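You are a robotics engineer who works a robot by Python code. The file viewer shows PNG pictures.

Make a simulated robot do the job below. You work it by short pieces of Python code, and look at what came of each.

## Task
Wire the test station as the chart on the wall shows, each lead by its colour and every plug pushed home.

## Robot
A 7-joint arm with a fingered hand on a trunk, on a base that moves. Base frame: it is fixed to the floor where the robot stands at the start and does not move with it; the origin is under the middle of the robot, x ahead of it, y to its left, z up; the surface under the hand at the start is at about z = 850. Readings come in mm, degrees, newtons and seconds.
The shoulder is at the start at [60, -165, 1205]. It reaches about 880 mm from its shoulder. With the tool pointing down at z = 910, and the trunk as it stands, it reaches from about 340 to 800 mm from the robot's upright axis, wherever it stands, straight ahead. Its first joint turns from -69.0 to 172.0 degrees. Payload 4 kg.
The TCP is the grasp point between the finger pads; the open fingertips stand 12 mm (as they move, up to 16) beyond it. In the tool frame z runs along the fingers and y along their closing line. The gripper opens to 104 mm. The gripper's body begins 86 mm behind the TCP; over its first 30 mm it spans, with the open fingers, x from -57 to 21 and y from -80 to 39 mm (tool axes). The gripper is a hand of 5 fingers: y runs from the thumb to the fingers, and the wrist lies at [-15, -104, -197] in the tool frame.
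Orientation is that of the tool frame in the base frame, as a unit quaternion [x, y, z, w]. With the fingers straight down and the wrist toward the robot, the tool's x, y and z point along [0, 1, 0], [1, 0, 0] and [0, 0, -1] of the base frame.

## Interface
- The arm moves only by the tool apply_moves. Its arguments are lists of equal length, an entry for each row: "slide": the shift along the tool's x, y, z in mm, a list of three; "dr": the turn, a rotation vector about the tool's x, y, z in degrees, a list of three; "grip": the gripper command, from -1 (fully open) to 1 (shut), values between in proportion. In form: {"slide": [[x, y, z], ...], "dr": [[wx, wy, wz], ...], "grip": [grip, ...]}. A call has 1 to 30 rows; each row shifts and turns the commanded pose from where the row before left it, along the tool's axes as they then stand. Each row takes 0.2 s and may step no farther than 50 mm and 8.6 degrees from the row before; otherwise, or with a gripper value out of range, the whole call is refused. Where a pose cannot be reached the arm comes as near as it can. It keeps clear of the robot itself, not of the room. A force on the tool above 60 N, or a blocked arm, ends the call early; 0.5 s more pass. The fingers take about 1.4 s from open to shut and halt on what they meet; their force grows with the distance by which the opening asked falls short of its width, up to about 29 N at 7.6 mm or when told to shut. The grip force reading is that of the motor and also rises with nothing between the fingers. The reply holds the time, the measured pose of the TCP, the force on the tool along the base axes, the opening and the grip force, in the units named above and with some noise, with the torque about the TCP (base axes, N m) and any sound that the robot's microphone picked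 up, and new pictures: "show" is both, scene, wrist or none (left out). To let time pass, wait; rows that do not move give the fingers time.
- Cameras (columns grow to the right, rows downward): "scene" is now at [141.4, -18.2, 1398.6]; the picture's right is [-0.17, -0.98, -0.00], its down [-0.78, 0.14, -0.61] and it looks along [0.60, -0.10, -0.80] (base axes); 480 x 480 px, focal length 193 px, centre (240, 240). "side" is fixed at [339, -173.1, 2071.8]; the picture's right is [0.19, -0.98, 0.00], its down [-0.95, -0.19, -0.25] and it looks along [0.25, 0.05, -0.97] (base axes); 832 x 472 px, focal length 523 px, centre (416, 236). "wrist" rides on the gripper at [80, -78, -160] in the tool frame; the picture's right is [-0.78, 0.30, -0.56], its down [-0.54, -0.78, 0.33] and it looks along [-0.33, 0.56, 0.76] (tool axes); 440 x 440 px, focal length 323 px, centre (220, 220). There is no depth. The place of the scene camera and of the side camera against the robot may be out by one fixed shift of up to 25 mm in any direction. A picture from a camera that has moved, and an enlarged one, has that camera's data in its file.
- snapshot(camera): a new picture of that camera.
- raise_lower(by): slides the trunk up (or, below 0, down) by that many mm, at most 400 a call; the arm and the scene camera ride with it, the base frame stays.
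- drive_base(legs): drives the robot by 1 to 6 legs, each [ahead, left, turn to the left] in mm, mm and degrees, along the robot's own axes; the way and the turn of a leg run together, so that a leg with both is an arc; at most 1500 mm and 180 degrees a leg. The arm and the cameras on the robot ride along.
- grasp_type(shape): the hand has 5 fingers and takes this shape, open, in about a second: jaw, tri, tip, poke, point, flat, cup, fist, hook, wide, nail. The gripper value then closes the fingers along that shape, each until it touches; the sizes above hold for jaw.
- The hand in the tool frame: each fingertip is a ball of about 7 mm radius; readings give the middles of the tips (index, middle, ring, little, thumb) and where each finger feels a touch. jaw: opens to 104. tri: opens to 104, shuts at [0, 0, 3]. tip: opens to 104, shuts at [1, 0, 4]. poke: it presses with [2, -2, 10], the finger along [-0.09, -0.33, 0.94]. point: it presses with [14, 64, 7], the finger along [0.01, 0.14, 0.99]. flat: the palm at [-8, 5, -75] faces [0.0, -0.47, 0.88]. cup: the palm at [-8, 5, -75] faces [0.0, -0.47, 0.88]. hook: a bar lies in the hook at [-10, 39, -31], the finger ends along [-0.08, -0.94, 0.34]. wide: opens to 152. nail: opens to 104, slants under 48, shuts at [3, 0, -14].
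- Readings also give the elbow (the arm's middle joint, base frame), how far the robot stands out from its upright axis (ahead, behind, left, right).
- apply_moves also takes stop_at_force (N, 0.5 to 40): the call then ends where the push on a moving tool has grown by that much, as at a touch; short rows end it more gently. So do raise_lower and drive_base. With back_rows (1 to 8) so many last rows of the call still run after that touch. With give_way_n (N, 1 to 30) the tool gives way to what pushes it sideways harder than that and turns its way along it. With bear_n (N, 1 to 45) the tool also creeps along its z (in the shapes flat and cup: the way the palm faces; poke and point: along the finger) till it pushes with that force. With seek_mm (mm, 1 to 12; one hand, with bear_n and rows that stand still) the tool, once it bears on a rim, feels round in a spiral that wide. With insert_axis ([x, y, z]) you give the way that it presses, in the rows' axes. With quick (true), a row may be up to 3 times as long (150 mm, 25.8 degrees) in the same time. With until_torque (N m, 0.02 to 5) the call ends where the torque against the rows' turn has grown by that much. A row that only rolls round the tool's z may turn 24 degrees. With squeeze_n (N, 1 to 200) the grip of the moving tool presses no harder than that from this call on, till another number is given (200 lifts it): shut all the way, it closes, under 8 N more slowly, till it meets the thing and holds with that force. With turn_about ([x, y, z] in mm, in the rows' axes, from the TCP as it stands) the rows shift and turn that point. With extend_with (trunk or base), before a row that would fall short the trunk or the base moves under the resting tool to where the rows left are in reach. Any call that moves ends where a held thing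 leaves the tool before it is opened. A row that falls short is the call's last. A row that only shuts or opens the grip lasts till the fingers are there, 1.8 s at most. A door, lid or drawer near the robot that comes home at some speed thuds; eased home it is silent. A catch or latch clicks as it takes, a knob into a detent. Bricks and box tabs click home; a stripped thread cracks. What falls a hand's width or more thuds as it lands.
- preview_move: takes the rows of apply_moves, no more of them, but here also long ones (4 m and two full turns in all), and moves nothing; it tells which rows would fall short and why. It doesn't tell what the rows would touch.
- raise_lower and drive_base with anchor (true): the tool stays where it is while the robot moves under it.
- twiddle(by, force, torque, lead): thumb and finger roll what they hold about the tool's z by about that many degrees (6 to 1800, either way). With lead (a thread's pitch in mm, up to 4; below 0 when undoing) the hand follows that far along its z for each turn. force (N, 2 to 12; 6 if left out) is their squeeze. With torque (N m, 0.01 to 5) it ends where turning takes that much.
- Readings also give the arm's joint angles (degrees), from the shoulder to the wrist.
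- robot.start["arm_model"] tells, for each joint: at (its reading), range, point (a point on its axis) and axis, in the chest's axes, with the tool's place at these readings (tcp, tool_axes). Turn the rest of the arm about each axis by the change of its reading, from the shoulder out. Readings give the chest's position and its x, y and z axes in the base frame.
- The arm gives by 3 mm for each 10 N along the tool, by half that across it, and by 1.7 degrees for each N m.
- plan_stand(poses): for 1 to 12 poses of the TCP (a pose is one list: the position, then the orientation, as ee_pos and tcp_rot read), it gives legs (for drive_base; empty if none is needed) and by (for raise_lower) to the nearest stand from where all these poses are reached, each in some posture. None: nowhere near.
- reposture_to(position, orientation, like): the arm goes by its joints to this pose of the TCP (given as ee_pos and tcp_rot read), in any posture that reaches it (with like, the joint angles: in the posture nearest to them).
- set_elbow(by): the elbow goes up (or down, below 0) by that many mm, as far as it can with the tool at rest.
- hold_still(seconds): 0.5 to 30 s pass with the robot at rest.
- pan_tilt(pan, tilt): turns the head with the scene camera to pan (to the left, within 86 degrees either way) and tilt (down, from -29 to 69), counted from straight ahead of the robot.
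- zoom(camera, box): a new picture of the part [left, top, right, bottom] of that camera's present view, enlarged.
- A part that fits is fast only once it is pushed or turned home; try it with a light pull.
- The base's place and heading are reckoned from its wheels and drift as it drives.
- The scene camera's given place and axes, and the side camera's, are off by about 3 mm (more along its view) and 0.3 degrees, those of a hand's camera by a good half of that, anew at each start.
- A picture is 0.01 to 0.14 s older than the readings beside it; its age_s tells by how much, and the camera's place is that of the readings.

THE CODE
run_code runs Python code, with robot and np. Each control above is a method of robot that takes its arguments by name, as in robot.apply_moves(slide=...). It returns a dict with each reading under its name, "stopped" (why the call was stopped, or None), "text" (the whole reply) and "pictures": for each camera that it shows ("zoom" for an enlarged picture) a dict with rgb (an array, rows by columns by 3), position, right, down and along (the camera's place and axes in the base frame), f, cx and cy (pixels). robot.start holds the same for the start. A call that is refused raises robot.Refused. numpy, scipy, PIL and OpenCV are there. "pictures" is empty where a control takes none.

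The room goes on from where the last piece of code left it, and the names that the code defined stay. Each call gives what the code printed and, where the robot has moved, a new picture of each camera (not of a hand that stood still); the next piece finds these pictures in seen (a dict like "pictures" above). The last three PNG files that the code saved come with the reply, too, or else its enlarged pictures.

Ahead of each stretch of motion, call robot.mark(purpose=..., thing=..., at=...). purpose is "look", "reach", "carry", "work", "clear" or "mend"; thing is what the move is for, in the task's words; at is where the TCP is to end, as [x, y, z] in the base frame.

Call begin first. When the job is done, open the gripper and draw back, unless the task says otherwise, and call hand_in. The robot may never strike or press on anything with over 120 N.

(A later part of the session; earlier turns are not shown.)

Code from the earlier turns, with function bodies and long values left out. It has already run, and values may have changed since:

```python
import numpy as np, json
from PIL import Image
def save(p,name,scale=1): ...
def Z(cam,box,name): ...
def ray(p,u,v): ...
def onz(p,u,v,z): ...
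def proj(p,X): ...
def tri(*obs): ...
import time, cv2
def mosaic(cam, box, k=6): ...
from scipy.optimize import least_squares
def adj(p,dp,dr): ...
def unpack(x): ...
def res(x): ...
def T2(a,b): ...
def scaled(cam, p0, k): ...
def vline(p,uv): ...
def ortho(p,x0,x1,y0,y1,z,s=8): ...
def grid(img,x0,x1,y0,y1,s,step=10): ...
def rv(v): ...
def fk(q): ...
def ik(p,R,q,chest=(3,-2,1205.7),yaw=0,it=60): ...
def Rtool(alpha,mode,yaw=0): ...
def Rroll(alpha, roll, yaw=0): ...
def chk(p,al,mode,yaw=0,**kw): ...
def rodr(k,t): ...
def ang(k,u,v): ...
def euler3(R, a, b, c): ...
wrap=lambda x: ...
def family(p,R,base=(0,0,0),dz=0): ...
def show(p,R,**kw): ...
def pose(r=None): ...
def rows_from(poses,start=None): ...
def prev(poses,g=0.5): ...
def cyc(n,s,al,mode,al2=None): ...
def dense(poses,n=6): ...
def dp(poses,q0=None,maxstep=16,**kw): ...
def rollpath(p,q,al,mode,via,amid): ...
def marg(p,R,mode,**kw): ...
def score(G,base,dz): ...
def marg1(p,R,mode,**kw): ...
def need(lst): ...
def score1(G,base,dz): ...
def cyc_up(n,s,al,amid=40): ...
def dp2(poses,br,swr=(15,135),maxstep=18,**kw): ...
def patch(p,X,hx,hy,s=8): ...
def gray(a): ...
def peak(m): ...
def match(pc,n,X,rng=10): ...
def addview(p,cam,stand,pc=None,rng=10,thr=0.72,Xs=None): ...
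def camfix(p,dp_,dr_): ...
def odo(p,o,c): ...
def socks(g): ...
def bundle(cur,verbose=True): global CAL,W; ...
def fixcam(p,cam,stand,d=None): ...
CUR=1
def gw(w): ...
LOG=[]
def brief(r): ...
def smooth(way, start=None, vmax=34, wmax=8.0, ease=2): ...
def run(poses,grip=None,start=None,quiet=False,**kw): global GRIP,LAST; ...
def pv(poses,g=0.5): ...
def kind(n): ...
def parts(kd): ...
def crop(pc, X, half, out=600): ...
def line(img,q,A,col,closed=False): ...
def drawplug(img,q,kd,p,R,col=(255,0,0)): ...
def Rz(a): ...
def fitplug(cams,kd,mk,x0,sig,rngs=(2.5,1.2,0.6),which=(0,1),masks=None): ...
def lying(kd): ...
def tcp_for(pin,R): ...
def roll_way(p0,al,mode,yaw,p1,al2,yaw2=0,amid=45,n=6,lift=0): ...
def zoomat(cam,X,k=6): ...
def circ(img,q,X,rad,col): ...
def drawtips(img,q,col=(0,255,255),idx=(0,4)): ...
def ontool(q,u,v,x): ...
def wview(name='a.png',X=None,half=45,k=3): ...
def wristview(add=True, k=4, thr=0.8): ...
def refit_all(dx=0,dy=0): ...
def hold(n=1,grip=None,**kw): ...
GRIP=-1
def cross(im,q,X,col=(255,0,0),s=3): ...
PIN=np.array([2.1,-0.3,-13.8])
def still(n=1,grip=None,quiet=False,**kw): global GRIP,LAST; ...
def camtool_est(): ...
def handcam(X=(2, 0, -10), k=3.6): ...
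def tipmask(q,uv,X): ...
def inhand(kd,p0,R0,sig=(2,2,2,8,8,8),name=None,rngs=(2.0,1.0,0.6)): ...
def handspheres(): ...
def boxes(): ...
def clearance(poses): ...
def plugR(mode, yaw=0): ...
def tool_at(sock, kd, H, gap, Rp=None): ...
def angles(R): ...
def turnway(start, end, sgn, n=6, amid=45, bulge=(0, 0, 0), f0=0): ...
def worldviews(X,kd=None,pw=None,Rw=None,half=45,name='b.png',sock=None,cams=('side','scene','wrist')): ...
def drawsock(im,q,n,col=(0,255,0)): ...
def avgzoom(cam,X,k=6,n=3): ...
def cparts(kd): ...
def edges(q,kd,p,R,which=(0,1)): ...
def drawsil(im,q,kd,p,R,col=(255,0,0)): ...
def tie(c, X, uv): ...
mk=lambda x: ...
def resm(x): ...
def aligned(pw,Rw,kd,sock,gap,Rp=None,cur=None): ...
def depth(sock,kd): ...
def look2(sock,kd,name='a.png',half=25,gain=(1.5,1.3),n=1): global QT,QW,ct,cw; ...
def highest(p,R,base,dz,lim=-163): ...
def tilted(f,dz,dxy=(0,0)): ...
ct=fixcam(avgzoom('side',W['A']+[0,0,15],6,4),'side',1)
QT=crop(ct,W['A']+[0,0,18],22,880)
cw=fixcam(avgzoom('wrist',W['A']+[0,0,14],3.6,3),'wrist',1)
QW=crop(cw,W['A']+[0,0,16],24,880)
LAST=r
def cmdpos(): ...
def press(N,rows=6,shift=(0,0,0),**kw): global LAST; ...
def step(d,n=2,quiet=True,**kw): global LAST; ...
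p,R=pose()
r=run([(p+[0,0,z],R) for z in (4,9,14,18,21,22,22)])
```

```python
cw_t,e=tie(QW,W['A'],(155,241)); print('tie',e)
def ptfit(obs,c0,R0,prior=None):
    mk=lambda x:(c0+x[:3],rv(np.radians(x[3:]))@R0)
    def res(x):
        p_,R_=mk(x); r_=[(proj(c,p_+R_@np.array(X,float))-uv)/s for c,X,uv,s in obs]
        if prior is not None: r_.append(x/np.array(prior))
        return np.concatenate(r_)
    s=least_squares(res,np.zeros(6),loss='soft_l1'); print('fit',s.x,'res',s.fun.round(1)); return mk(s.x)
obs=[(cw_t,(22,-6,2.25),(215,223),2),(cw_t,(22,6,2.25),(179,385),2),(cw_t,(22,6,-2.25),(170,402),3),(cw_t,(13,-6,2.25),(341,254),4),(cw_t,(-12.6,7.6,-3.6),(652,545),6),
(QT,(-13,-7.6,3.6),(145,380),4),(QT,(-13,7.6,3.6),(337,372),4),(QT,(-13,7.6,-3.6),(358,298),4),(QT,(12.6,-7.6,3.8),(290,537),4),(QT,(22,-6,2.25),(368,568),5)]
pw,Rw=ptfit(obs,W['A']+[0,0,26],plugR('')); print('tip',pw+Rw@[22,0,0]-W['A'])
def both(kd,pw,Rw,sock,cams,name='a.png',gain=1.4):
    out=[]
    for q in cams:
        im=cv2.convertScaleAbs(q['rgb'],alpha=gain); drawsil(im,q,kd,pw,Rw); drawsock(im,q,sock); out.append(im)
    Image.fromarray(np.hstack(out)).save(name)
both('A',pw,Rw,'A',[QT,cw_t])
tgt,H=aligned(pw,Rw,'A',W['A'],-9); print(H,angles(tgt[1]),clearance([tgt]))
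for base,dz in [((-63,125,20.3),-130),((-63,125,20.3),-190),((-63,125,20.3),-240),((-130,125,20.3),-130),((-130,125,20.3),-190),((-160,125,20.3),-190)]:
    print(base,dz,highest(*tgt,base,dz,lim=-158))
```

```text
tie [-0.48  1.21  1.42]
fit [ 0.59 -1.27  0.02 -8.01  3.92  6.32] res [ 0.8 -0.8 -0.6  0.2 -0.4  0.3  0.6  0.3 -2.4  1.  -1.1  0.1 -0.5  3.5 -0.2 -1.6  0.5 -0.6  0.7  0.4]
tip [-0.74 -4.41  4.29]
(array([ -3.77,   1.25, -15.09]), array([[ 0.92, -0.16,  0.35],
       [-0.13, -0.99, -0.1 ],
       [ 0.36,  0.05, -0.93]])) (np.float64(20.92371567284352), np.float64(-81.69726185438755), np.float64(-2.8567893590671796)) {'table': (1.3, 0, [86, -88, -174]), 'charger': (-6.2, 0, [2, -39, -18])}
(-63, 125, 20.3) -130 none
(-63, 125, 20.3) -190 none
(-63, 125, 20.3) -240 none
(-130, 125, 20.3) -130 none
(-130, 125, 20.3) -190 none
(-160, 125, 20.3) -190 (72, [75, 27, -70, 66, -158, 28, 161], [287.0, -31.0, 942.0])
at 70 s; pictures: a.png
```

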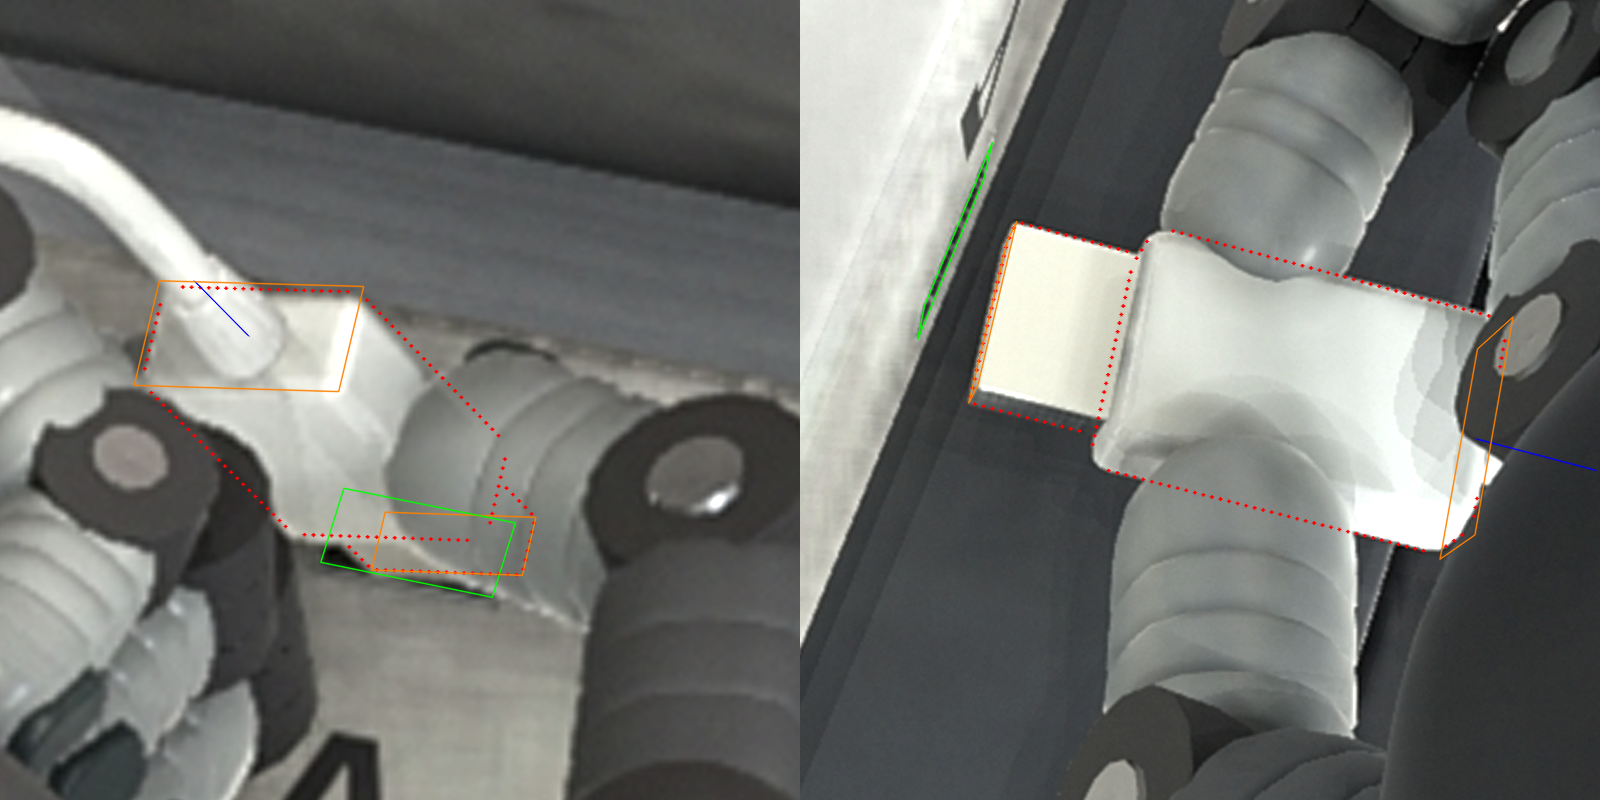

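```python
r=still(3,squeeze_n=7)
p,R=pose(); pw,Rw=p+R@H[0],R@H[1]
def views(X,half=28,n=1):
    global QT,QW,ct,cw
    ct=fixcam(avgzoom('side',X,6,n),'side',CUR); QT=crop(ct,X,half,800)
    cw=fixcam(avgzoom('wrist',X,3.3,n),'wrist',CUR); QW=crop(cw,X,half,800)
views(W['A']+[0,0,20]); both('A',pw,Rw,'A',[QT,QW])
```

```text
t 71.1 p [669.3, 319.2, 912.5] F [-0.7, 0.5, -0.3] T [-0.01, 0.02, 0.01] w 8.2 ff 7.1 q [61, 31, -57, 89, -156, 44, 146] el [358, -68, 939]
   > mean force: [-0.04, 0.14, 0.06]
   > touch: [[2.6, 6.9, -12.7], -, -, -, [-1.2, -7.7, -15.0]]
   > joints allow a turn about the tool's z of: [0.0, -260.0]
   tips [3.5, 12.7, -13.8] [-2.0, -13.2, -14.7]
at 71 s; pictures: scene, wrist, side, a.png
```

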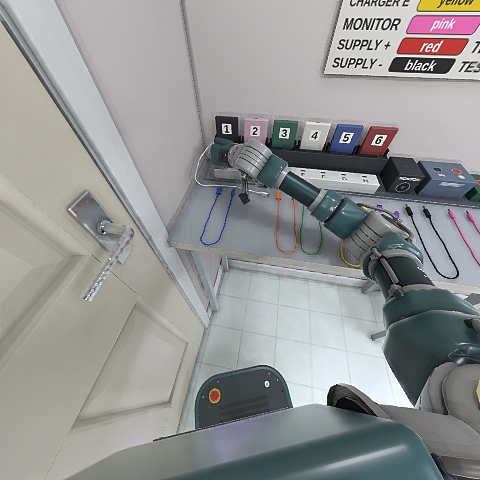

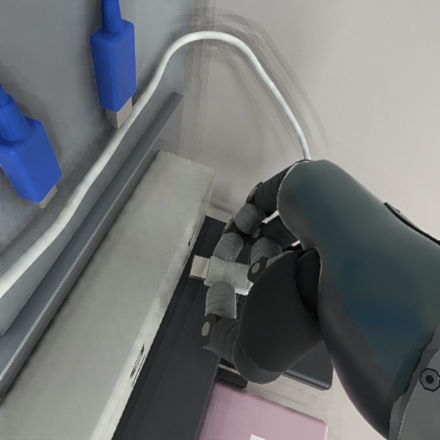

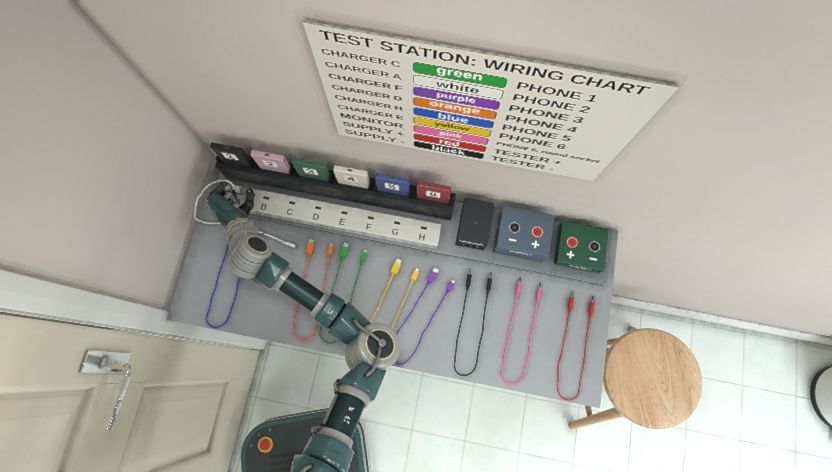

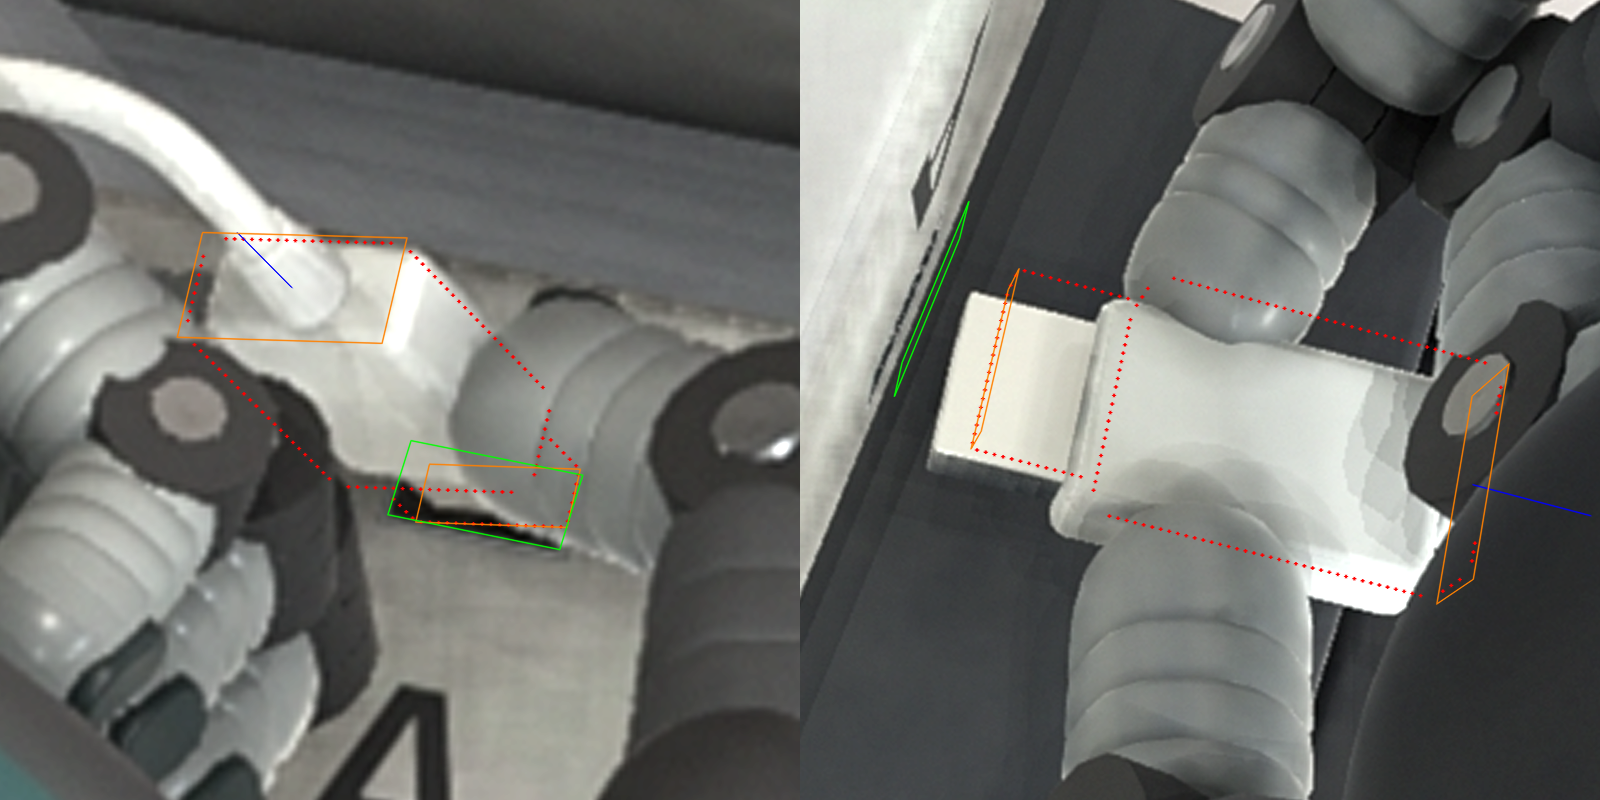

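```python
cw_t,e=tie(QW,W['A'],(101.5,325)); print('tie',e)
obs=[(cw_t,(22,-6,2.25),(171,292),2),(cw_t,(22,6,2.25),(135,452),2),(cw_t,(22,6,-2.25),(127,469),3),(cw_t,(13,-6,2.25),(296,323),4),(cw_t,(-12.6,7.6,-3.6),(602,614),6),
(QT,(-13,-7.6,3.6),(205,342),4),(QT,(-13,7.6,3.6),(395,347),4),(QT,(-13,7.6,-3.6),(425,258),4),(QT,(12.6,-7.6,3.8),(335,470),4),(QT,(22,-6,2.25),(425,503),5)]
pw,Rw=ptfit(obs,W['A']+[0,0,26],plugR('')); tip=pw+Rw@[22,0,0]-W['A']; print('tip',tip)
p,R=pose(); H=(R.T@(pw-p),R.T@Rw)
d=np.array([-tip[0],-tip[1]-0.2,1.5-tip[2]])
r=run([(p+d*[0.6,0.6,0.2],R),(p+d,R),(p+d,R),(p+d,R)])
p,R=pose(); pw,Rw=p+R@H[0],R@H[1]
views(W['A']+[0,0,18],half=24); both('A',pw,Rw,'A',[QT,QW])
```

```text
tie [-0.98  2.26  1.31]
fit [ 0.39 -0.4   0.4  -5.72  0.44  5.89] res [ 1.5  0.2 -2.8 -0.3 -0.9  0.4  0.7  1.1 -2.   2.  -2.1 -0.3 -0.3  1.2 -2.6 -0.9  1.6  0.9 -1.3 -0.3]
tip [ 0.34 -2.6   4.51]
t 72.0 p [670.0, 321.9, 909.0] F [-0.4, -0.3, 0.6] T [-0.01, 0.0, 0.0] w 9.0 ff 7.2 q [60, 30, -57, 88, -156, 44, 146] el [357, -64, 934]
   > mean force: [-0.43, -0.25, 0.06]
   > touch: [[3.0, 7.8, -13.3], -, -, -, [-0.8, -8.5, -15.0]]
   > joints allow a turn about the tool's z of: [0.0, -260.0]
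   tips [3.5, 12.7, -13.8] [-2.0, -13.2, -14.7]
   err [ 1.04  0.3  -0.49] [0. 0. 0.]
at 72 s; pictures: scene, wrist, side, a.png
```

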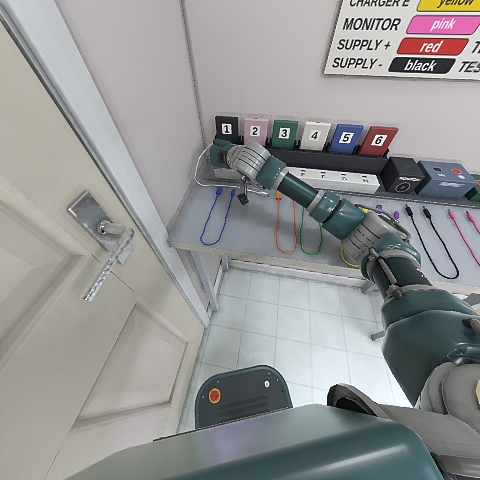

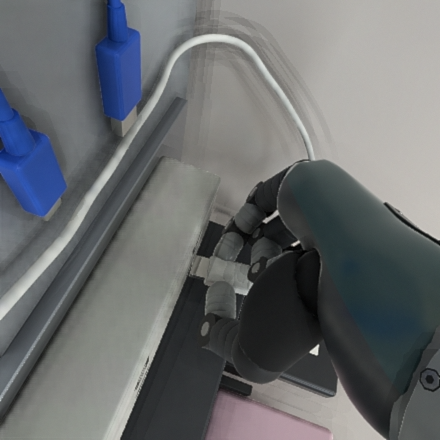

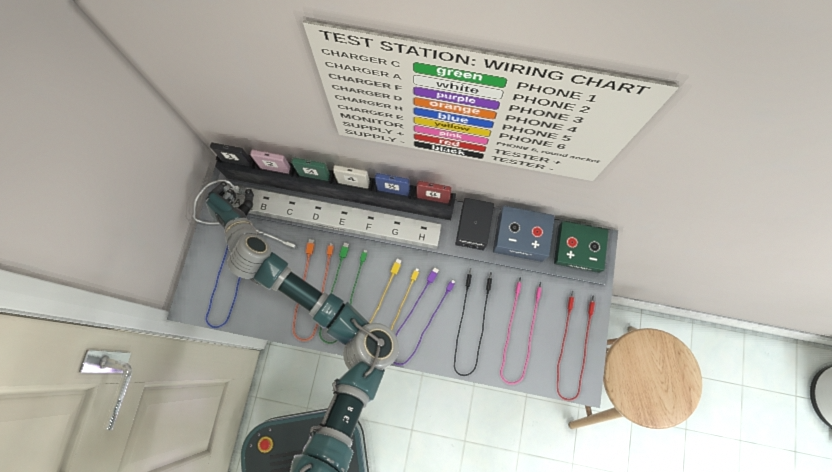

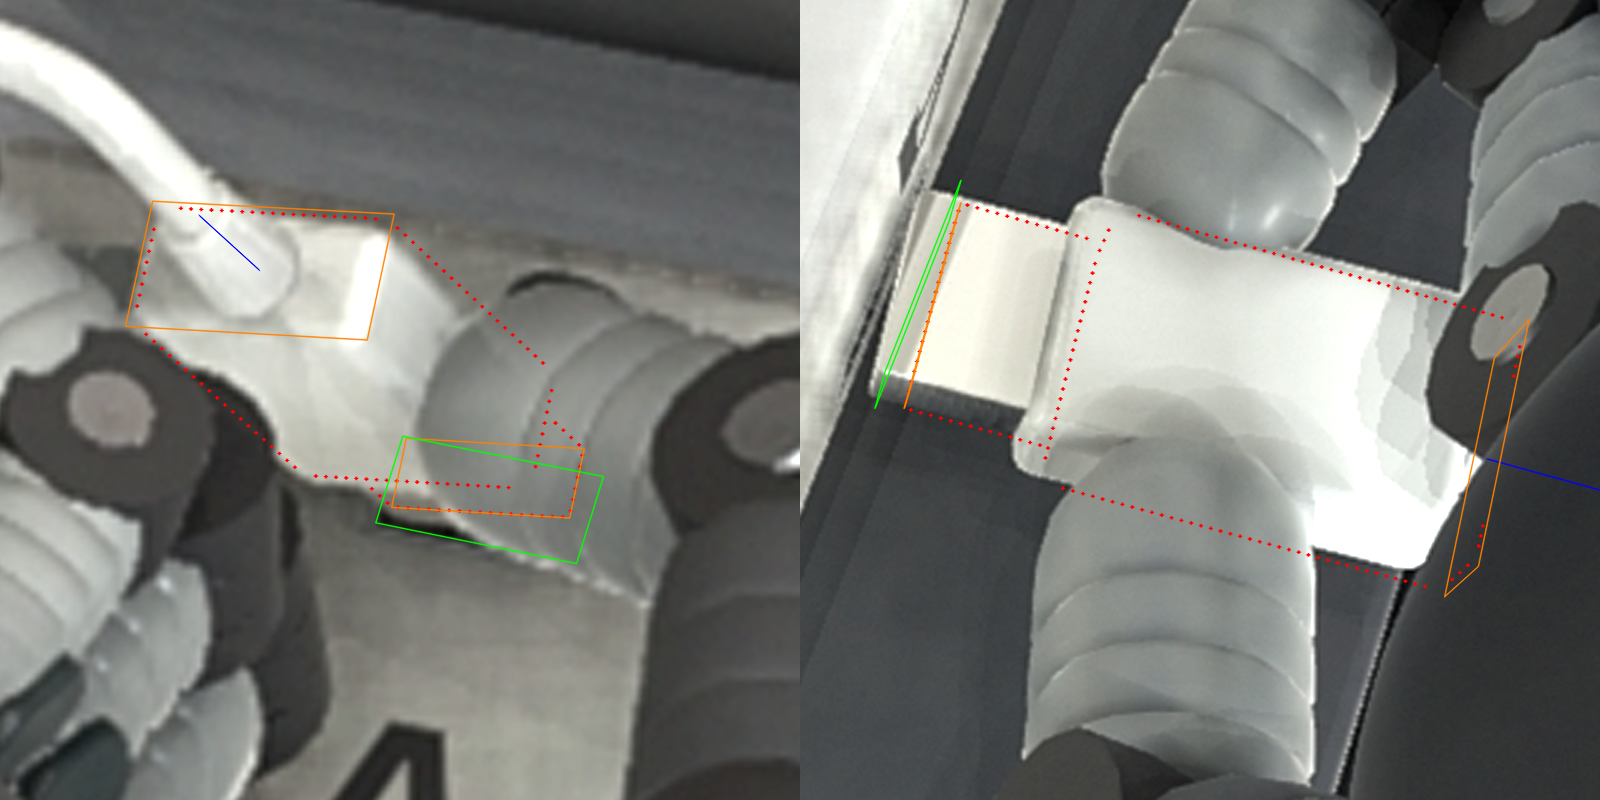

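```python
robot.mark(purpose='work',thing='white lead, large plug, into charger A',at=[670,320,902])
p,R=pose()
r=run([(p+[0,-y,-z],R) for y,z in ((0,1.5),(0,3),(0.3,4.5),(0.8,6),(1.4,7.5),(1.8,9),(1.8,9))],stop_at_force=4.5); print(pose()[0]-p,cmdpos())
p,R=pose(); pw,Rw=p+R@H[0],R@H[1]
views(W['A']+[0,0,16],half=24); both('A',pw,Rw,'A',[QT,QW])
```

```text
t 73.7 p [668.8, 320.8, 903.9] F [1.5, 2.5, 1.9] T [0.02, 0.01, 0.0] w 9.5 ff 7.1 q [60, 30, -57, 88, -157, 44, 146] el [358, -64, 932]
   > touch: [[2.6, 8.4, -13.2], -, -, -, [-0.7, -8.2, -15.9]]
   > joints allow a turn about the tool's z of: [0.0, -260.0]
   > stopped in row 6: the force on the tool changed by as much as was asked; the commanded pose now lies on the row's line, as far along as the tool got
   tips [3.5, 12.7, -13.8] [-1.7, -12.5, -15.8]
   err [-1.2  0.7  3.9] [0. 0. 0.]
[-1.2 -1.1 -5.1] [669.93 321.58 905.36]
at 74 s; pictures: scene, wrist, side, a.png
```

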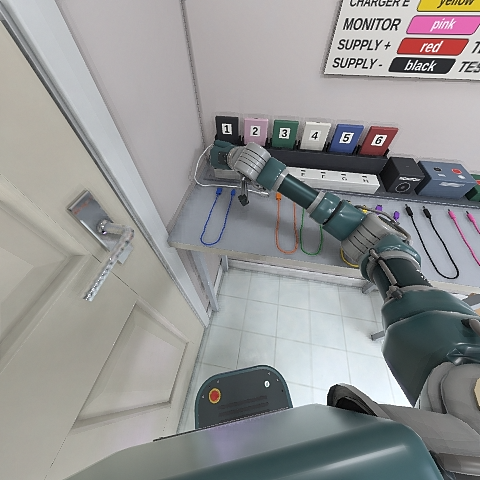

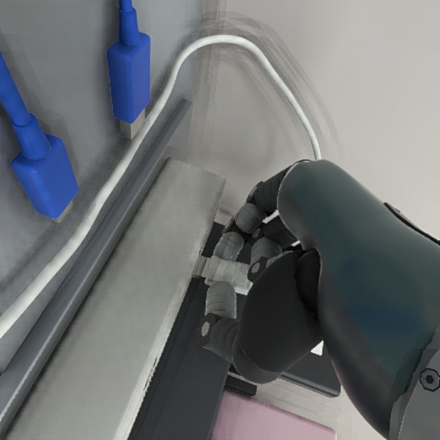

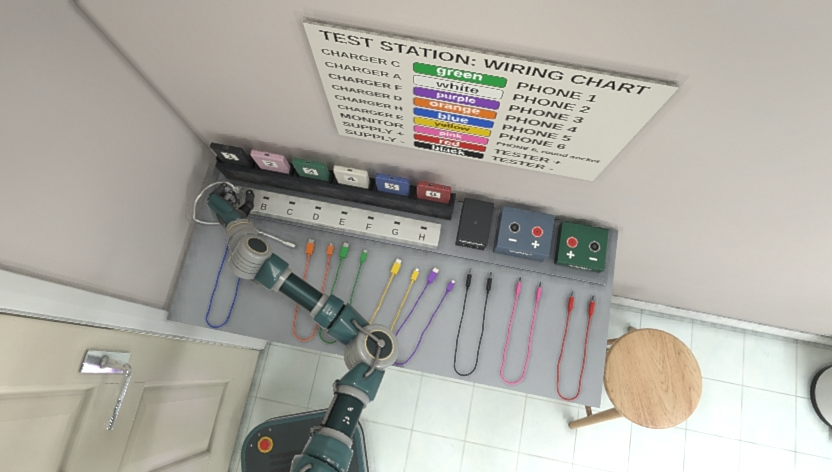

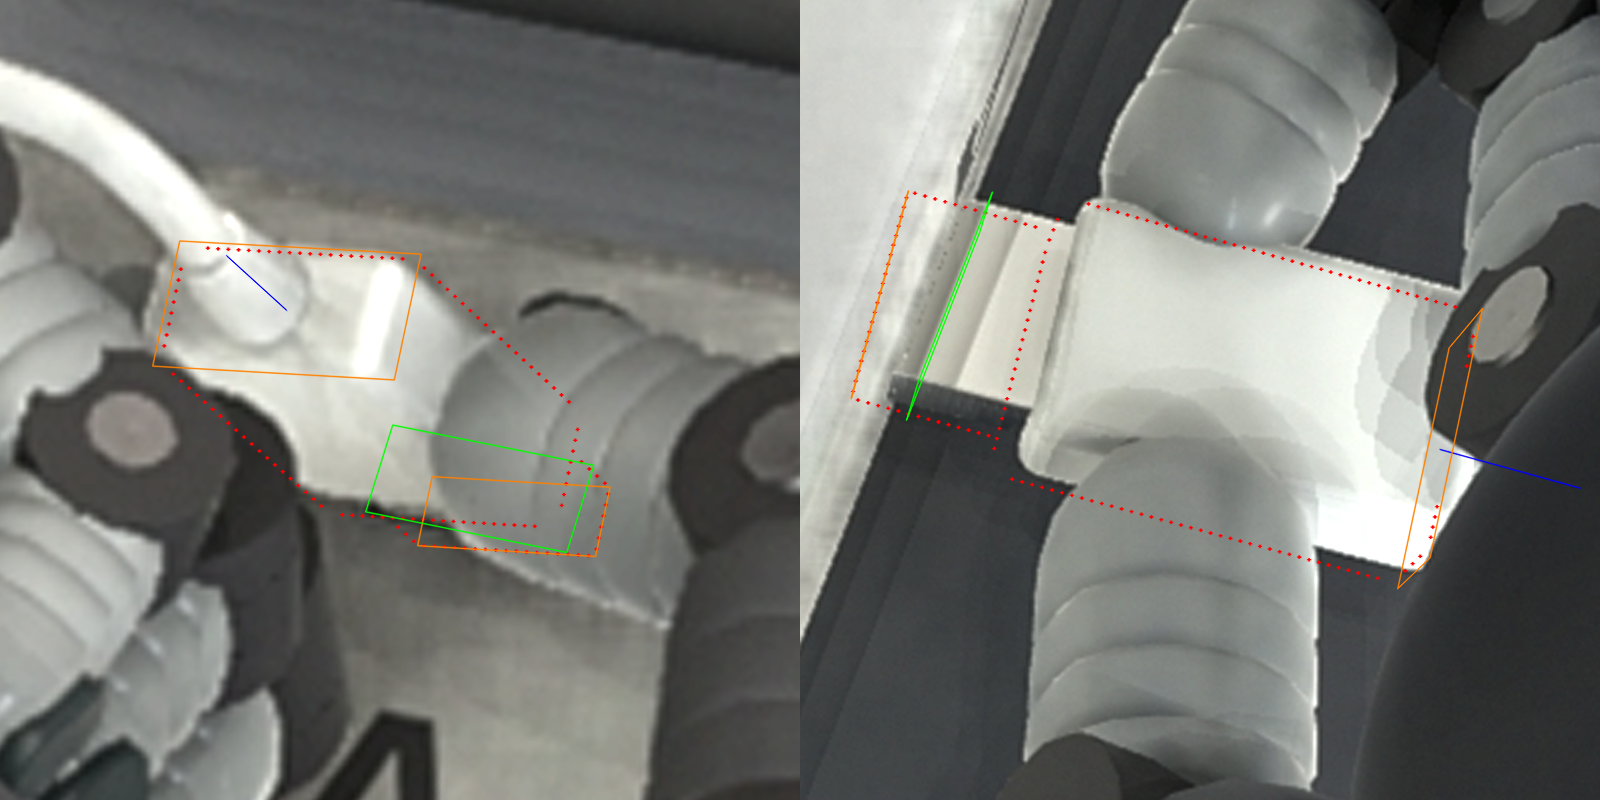

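```python
p,R=pose(); tipw=W['A']+[0,0,-1]
def turned(p,R,c,v):
    Q=rv(np.radians(v)); return c+Q@(p-c),Q@R
for v in ([0,0,0],[4,2,-4],[4,4,-4],[3,3,-4],[0,2,-5]):
    t=turned(p,R,tipw,v); print(v,[highest(t[0]-[0,0,5],t[1],(-63,125,20.3),-130,lim=l) for l in (-163,-160)],clearance([(t[0]-[0,0,5],t[1])]))
```

```text
[0, 0, 0] [(81, [74, 35, -80, 88, -159, 37, 167], [376.0, -81.0, 1001.0]), (81, [74, 35, -80, 88, -159, 37, 167], [376.0, -81.0, 1001.0])] {'charger': (-0.3, 0, [3, 13, -13])}
[4, 2, -4] [(75, [69, 34, -73, 88, -162, 40, 169], [371.0, -76.0, 978.0]), 'none'] {'charger': (-1.9, 0, [2, -39, -18])}
[4, 4, -4] [(75, [70, 34, -73, 87, -158, 40, 167], [372.0, -75.0, 981.0]), (75, [70, 34, -73, 87, -158, 40, 167], [372.0, -75.0, 981.0])] {'charger': (-1.7, 0, [2, -39, -18])}
[3, 3, -4] [(75, [70, 34, -73, 87, -159, 41, 167], [372.0, -74.0, 981.0]), (75, [70, 34, -73, 87, -159, 41, 167], [372.0, -74.0, 981.0])] {'charger': (-1.1, 0, [2, -39, -18])}
[0, 2, -5] [(78, [73, 33, -77, 87, -160, 43, 168], [377.0, -69.0, 993.0]), (78, [73, 33, -77, 87, -160, 43, 168], [377.0, -69.0, 993.0])] {'charger': (-0.3, 0, [3, 13, -13])}
at 74 s; pictures: none, as the robot has not moved
```

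```python
r=robot.set_elbow(by=38); LAST=r; LOG.append(r); brief(r)
p,R=pose(); path=[]
for f,dz in ((0.33,0),(0.66,0.5),(1,1.5),(1,3),(1,4.5),(1,6),(1,6),(1,6)):
    t=turned(p,R,tipw,np.array([3.5,3,-4.5])*f); path.append((t[0]-[0,0,dz],t[1]))
r=run(path); print(pose()[0]-p,cmdpos())
p,R=pose(); pw,Rw=p+R@H[0],R@H[1]
views(W['A']+[0,0,16],half=24); both('A',W['A']+[0,0,16.5],plugR(''),'A',[QT,QW])
```

```text
t 74.6 p [668.8, 320.5, 903.9] F [0.3, 2.5, 2.4] T [0.02, 0.03, -0.02] w 9.5 ff 7.0 q [68, 34, -69, 88, -157, 40, 157] el [368, -76, 971]
   > touch: [[2.9, 8.6, -12.3], -, -, -, [-1.4, -7.5, -15.1]]
   tips [3.5, 12.7, -13.8] [-1.7, -12.5, -15.8]
t 76.2 p [669.1, 320.9, 901.5] F [-0.9, 2.7, 5.8] T [0.01, 0.08, -0.01] w 9.6 ff 6.8 q [60, 29, -57, 88, -160, 45, 154] el [359, -59, 935]
   > mean force: [-0.23, 1.16, 6.07]
   > touch: [[2.2, 8.7, -13.2], -, -, -, [-1.4, -7.7, -15.1]]
   > joints allow a turn about the tool's z of: [0.0, -270.0]
   tips [3.5, 12.7, -13.8] [-1.7, -12.5, -15.8]
   err [-0.14  1.92  4.27] [0.15 0.06 0.29]
[ 0.3  0.4 -2.4] [670.19 319.99 898.88]
at 76 s; pictures: scene, wrist, side, a.png
```

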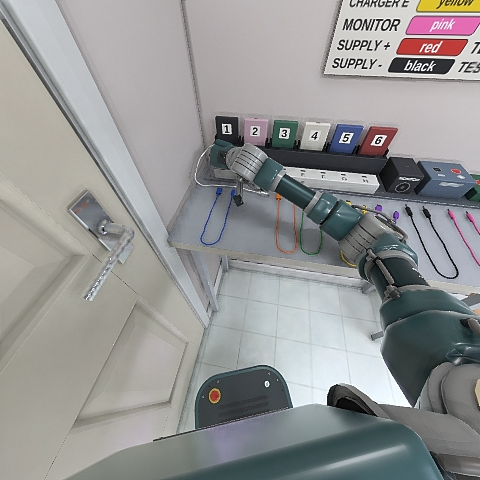

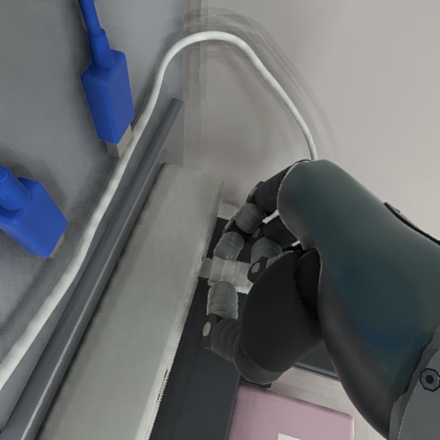

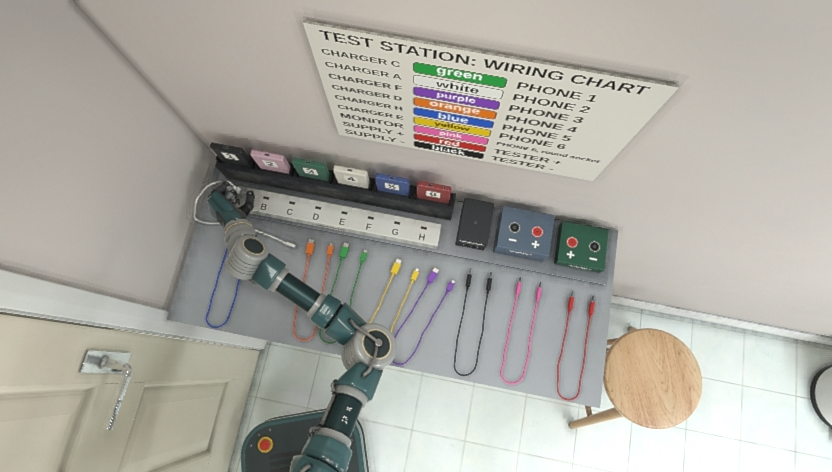

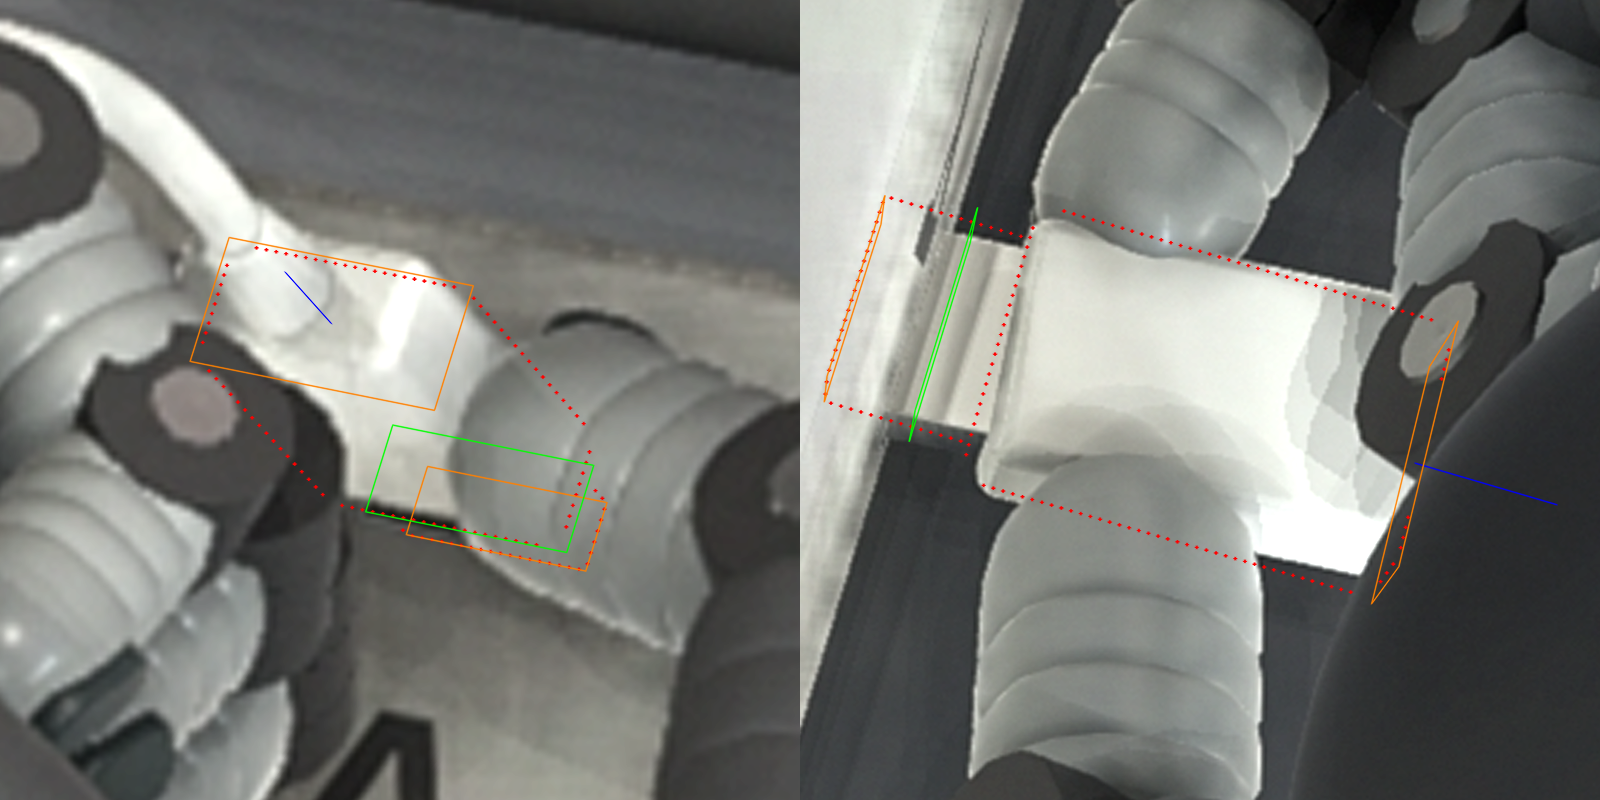

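```python
r=still(1,squeeze_n=14,quiet=True)
r=step([0,-0.3,-3.5],n=2)
r=step([0,0,7],n=1)
r=still(1,grip=gw(21))
views(W['A']+[0,0,16],half=24); both('A',W['A']+[0,0,16.5],plugR(''),'A',[QT,QW])
```

```text
[670.0, 320.2, 901.5] cmd [670.4 320.1 895.4] F [1.46, 3.91, 10.9] [1.7, 3.2, 10.7] T [0.01, 0.14, -0.04] tips [7.0, 11.6, -13.5] [-1.7, -12.5, -15.8]  
[670.0, 321.5, 901.7] cmd [670.2 320.2 901.7] F None [2.5, 3.2, 2.3] T [0.02, 0.03, -0.04] tips [8.0, 11.1, -12.4] [-0.7, -12.6, -16.7]  
t 80.3 p [668.7, 320.6, 903.0] F [-0.4, -0.3, -0.3] T [-0.01, -0.04, 0.01] w 22.2 ff 0.1 q [60, 29, -57, 88, -160, 46, 154] el [357, -60, 933]
   > mean force: [-0.29, 0.31, 0.38]
   > touch: [-, [-11.4, 12.6, -23.4], -, -, -]
   > joints allow a turn about the tool's z of: [0.0, -270.0]
   tips [2.4, 17.9, -12.9] [2.8, -18.5, -14.8]
at 80 s; pictures: scene, wrist, side, a.png
```

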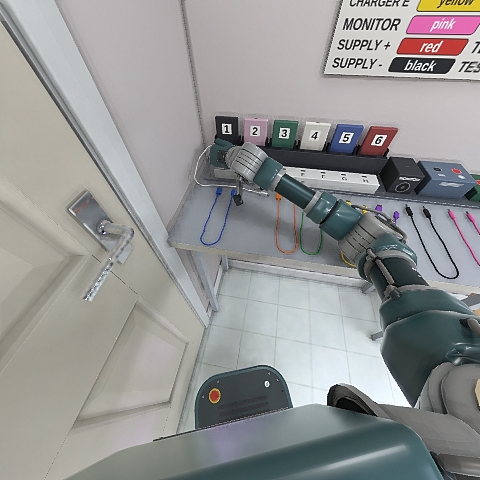

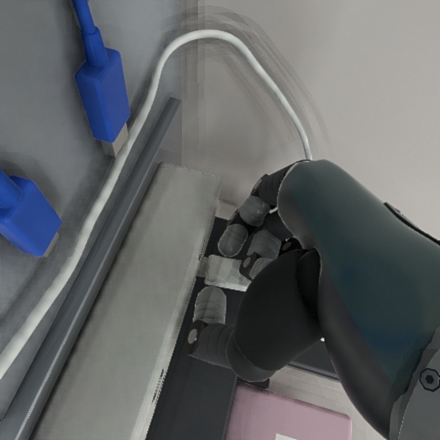

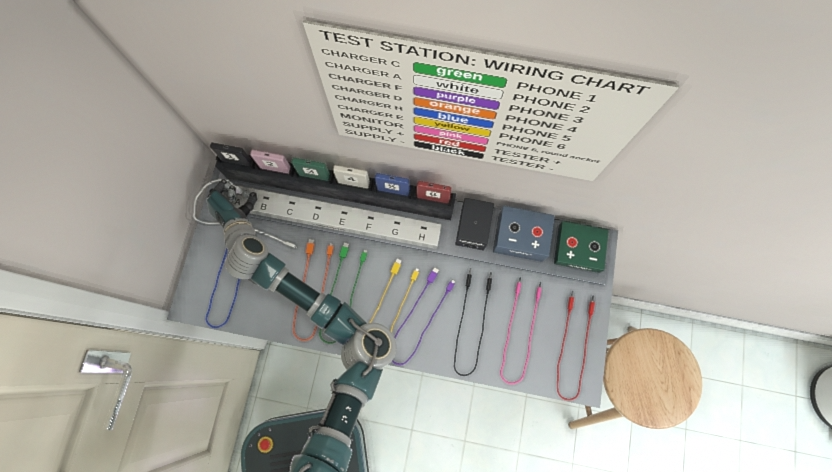

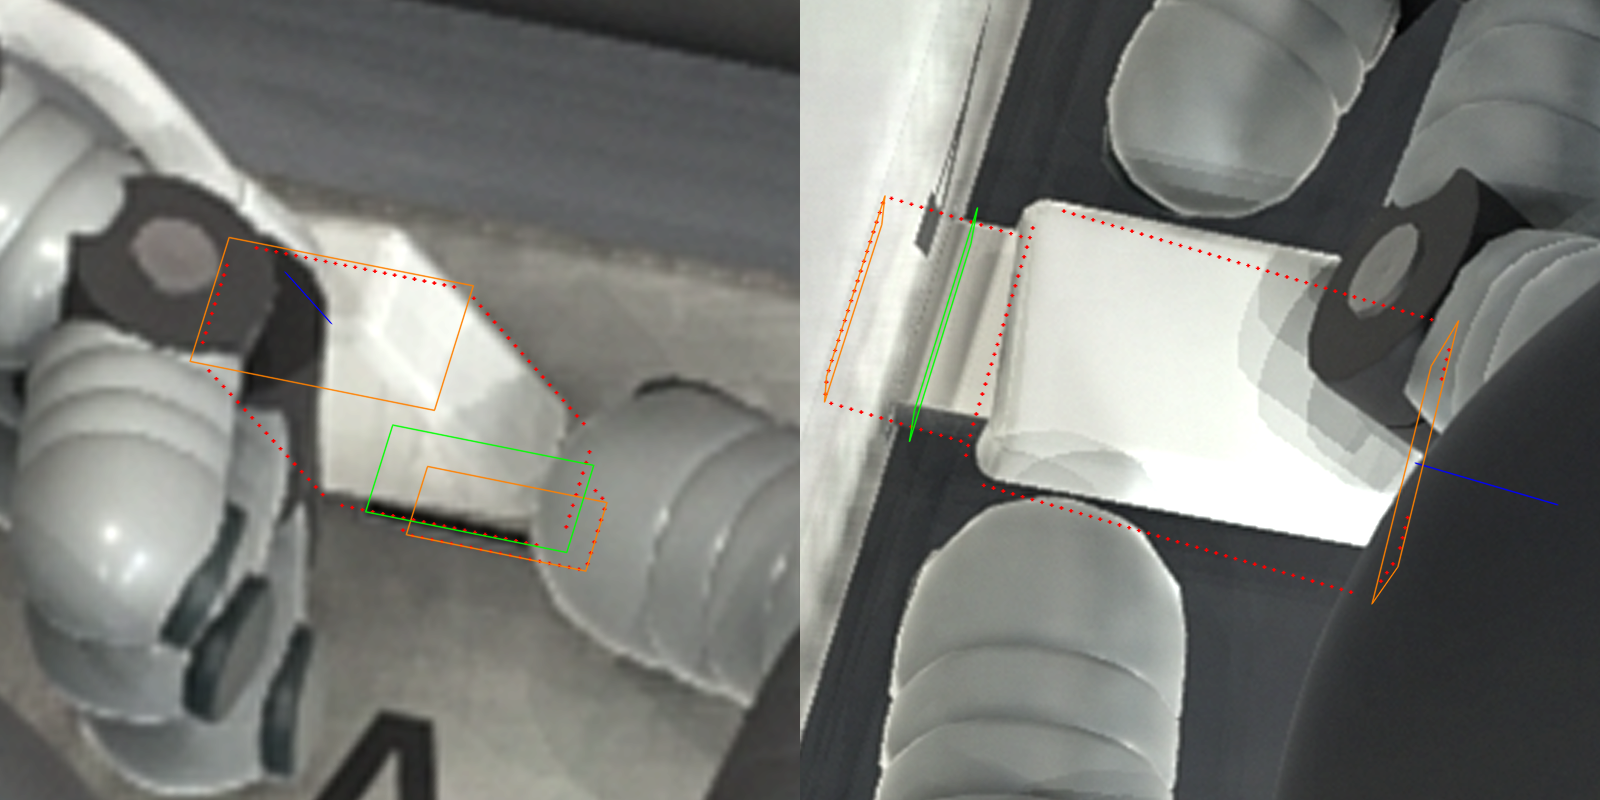

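```python
p,R=pose(); pc=cmdpos(); c_=pc+R@PIN; print(c_,angles(R))
t=turned(pc,R,c_,[-2,0,0]); t=(t[0]+[-0.6,-0.8,12],t[1])
r=run(smooth([t],start=(pc,R),vmax=5,ease=1)+[t],start=(pc,R)); print(cmdpos())
views(W['A']+[0,0,20],half=24); both('A',W['A']+[0,0,18],plugR(''),'A',[QT,QW])
```

```text
[657.2  320.4  906.45] (np.float64(27.591139959814072), np.float64(-86.65186602341963), np.float64(-2.684483718706709))
t 81.5 p [670.6, 318.8, 912.8] F [-0.4, 0.8, -1.0] T [-0.02, -0.01, -0.04] w 21.0 ff 0.0 q [62, 29, -57, 88, -158, 48, 152] el [364, -55, 941]
   > joints allow a turn about the tool's z of: [0.0, -280.0]
   tips [2.4, 17.9, -12.9] [2.4, -17.5, -14.3]
   err [ 0.8  -0.2  -1.15] [-0.05  0.39  0.09]
[669.53 319.11 914.05]
at 82 s; pictures: scene, wrist, side, a.png
```

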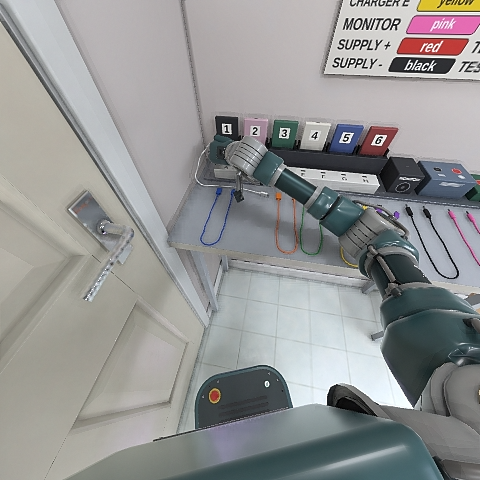

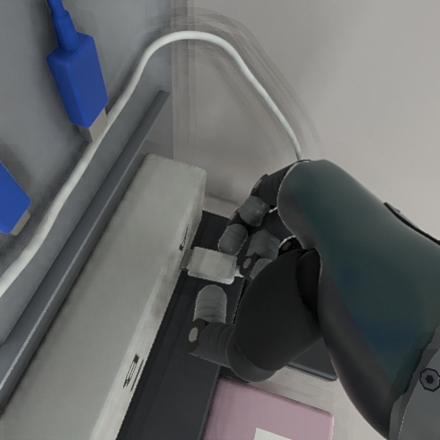

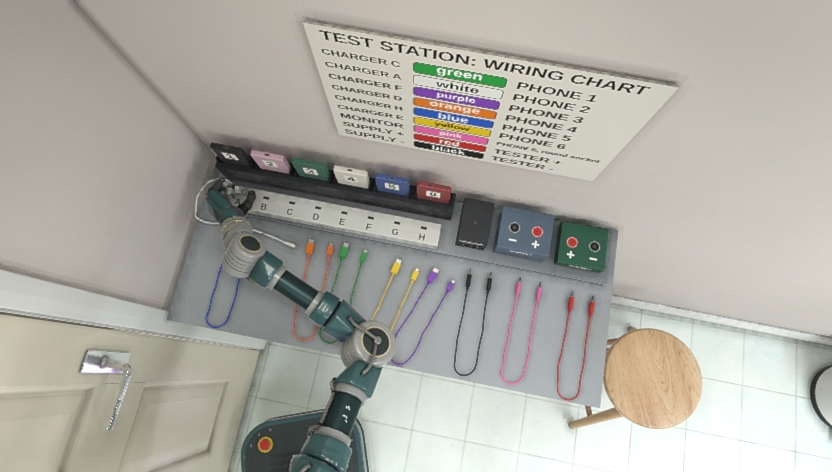

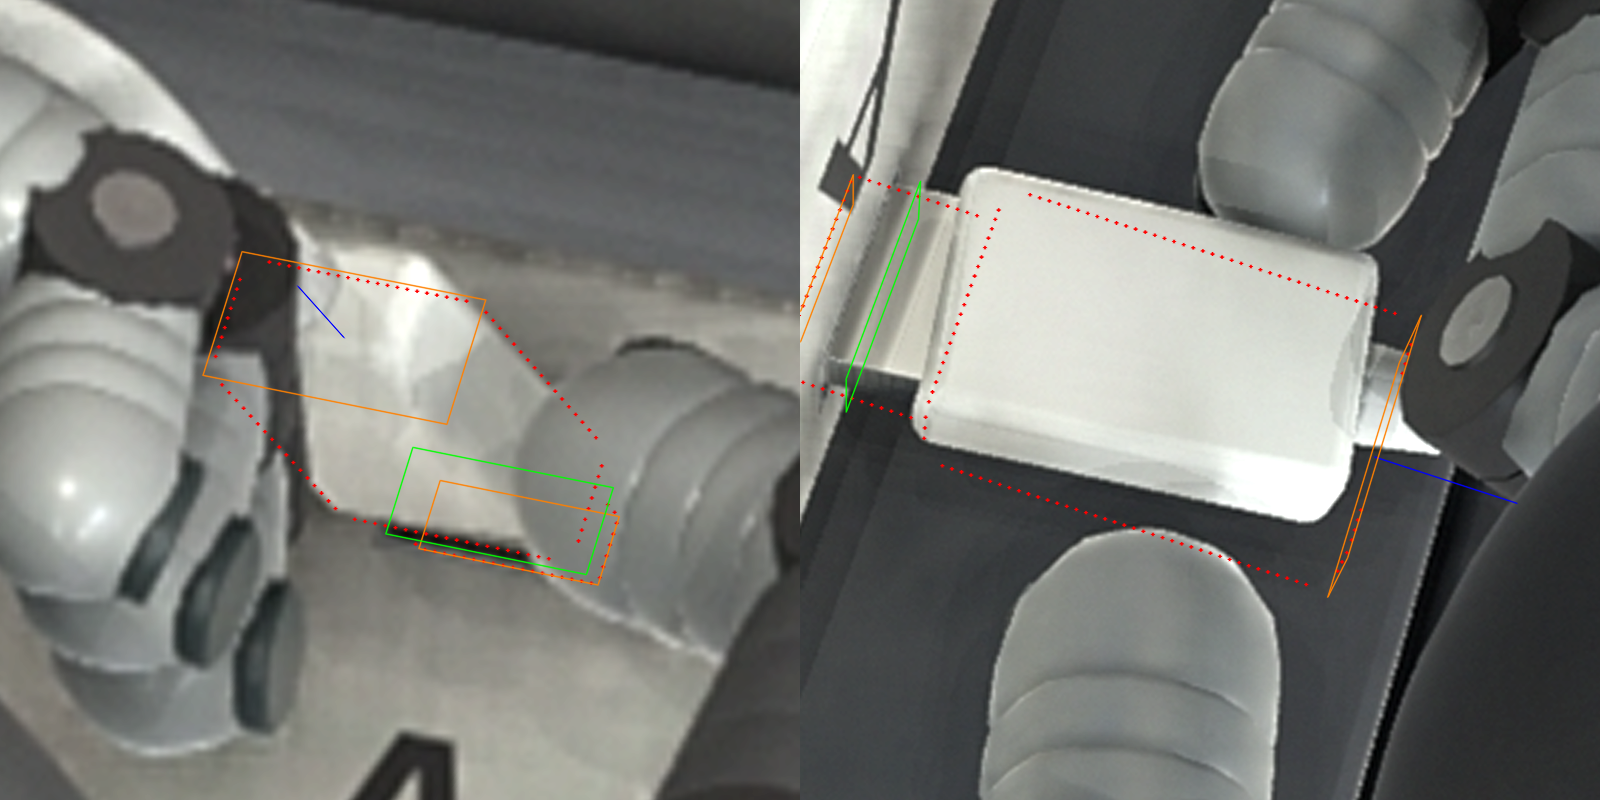

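```python
r=still(1,grip=1,squeeze_n=22)
r=press(9,rows=5)
views(W['A']+[0,0,16],half=24); both('A',W['A']+[0,0,16],plugR(''),'A',[QT,QW])
```

```text
t 82.7 p [670.3, 318.7, 912.6] F [0.0, 0.3, -0.2] T [0.0, 0.03, 0.01] w 15.9 ff 21.8 q [62, 29, -57, 88, -158, 48, 152] el [364, -55, 941]
   > mean force: [-0.12, 0.2, -0.1]
   > touch: [[2.4, 9.6, -13.3], -, -, -, [3.5, -5.3, -14.3]]
   > joints allow a turn about the tool's z of: [0.0, -280.0]
   tips [3.0, 16.7, -14.2] [2.3, -12.9, -15.2]
t 84.3 p [669.0, 319.3, 910.7] F [0.6, -0.8, 8.5] T [0.01, 0.09, 0.03] w 12.3 ff 22.5 q [61, 29, -57, 88, -158, 48, 152] el [360, -56, 939]
   > mean force: [0.61, -0.84, 6.22]
   > touch: [[2.9, 10.0, -10.9], -, -, -, [3.3, -5.7, -12.2]]
   > joints allow a turn about the tool's z of: [0.0, -270.0]
   tips [3.5, 14.7, -13.3] [1.1, -10.5, -15.7]
at 84 s; pictures: scene, wrist, side, a.png
```

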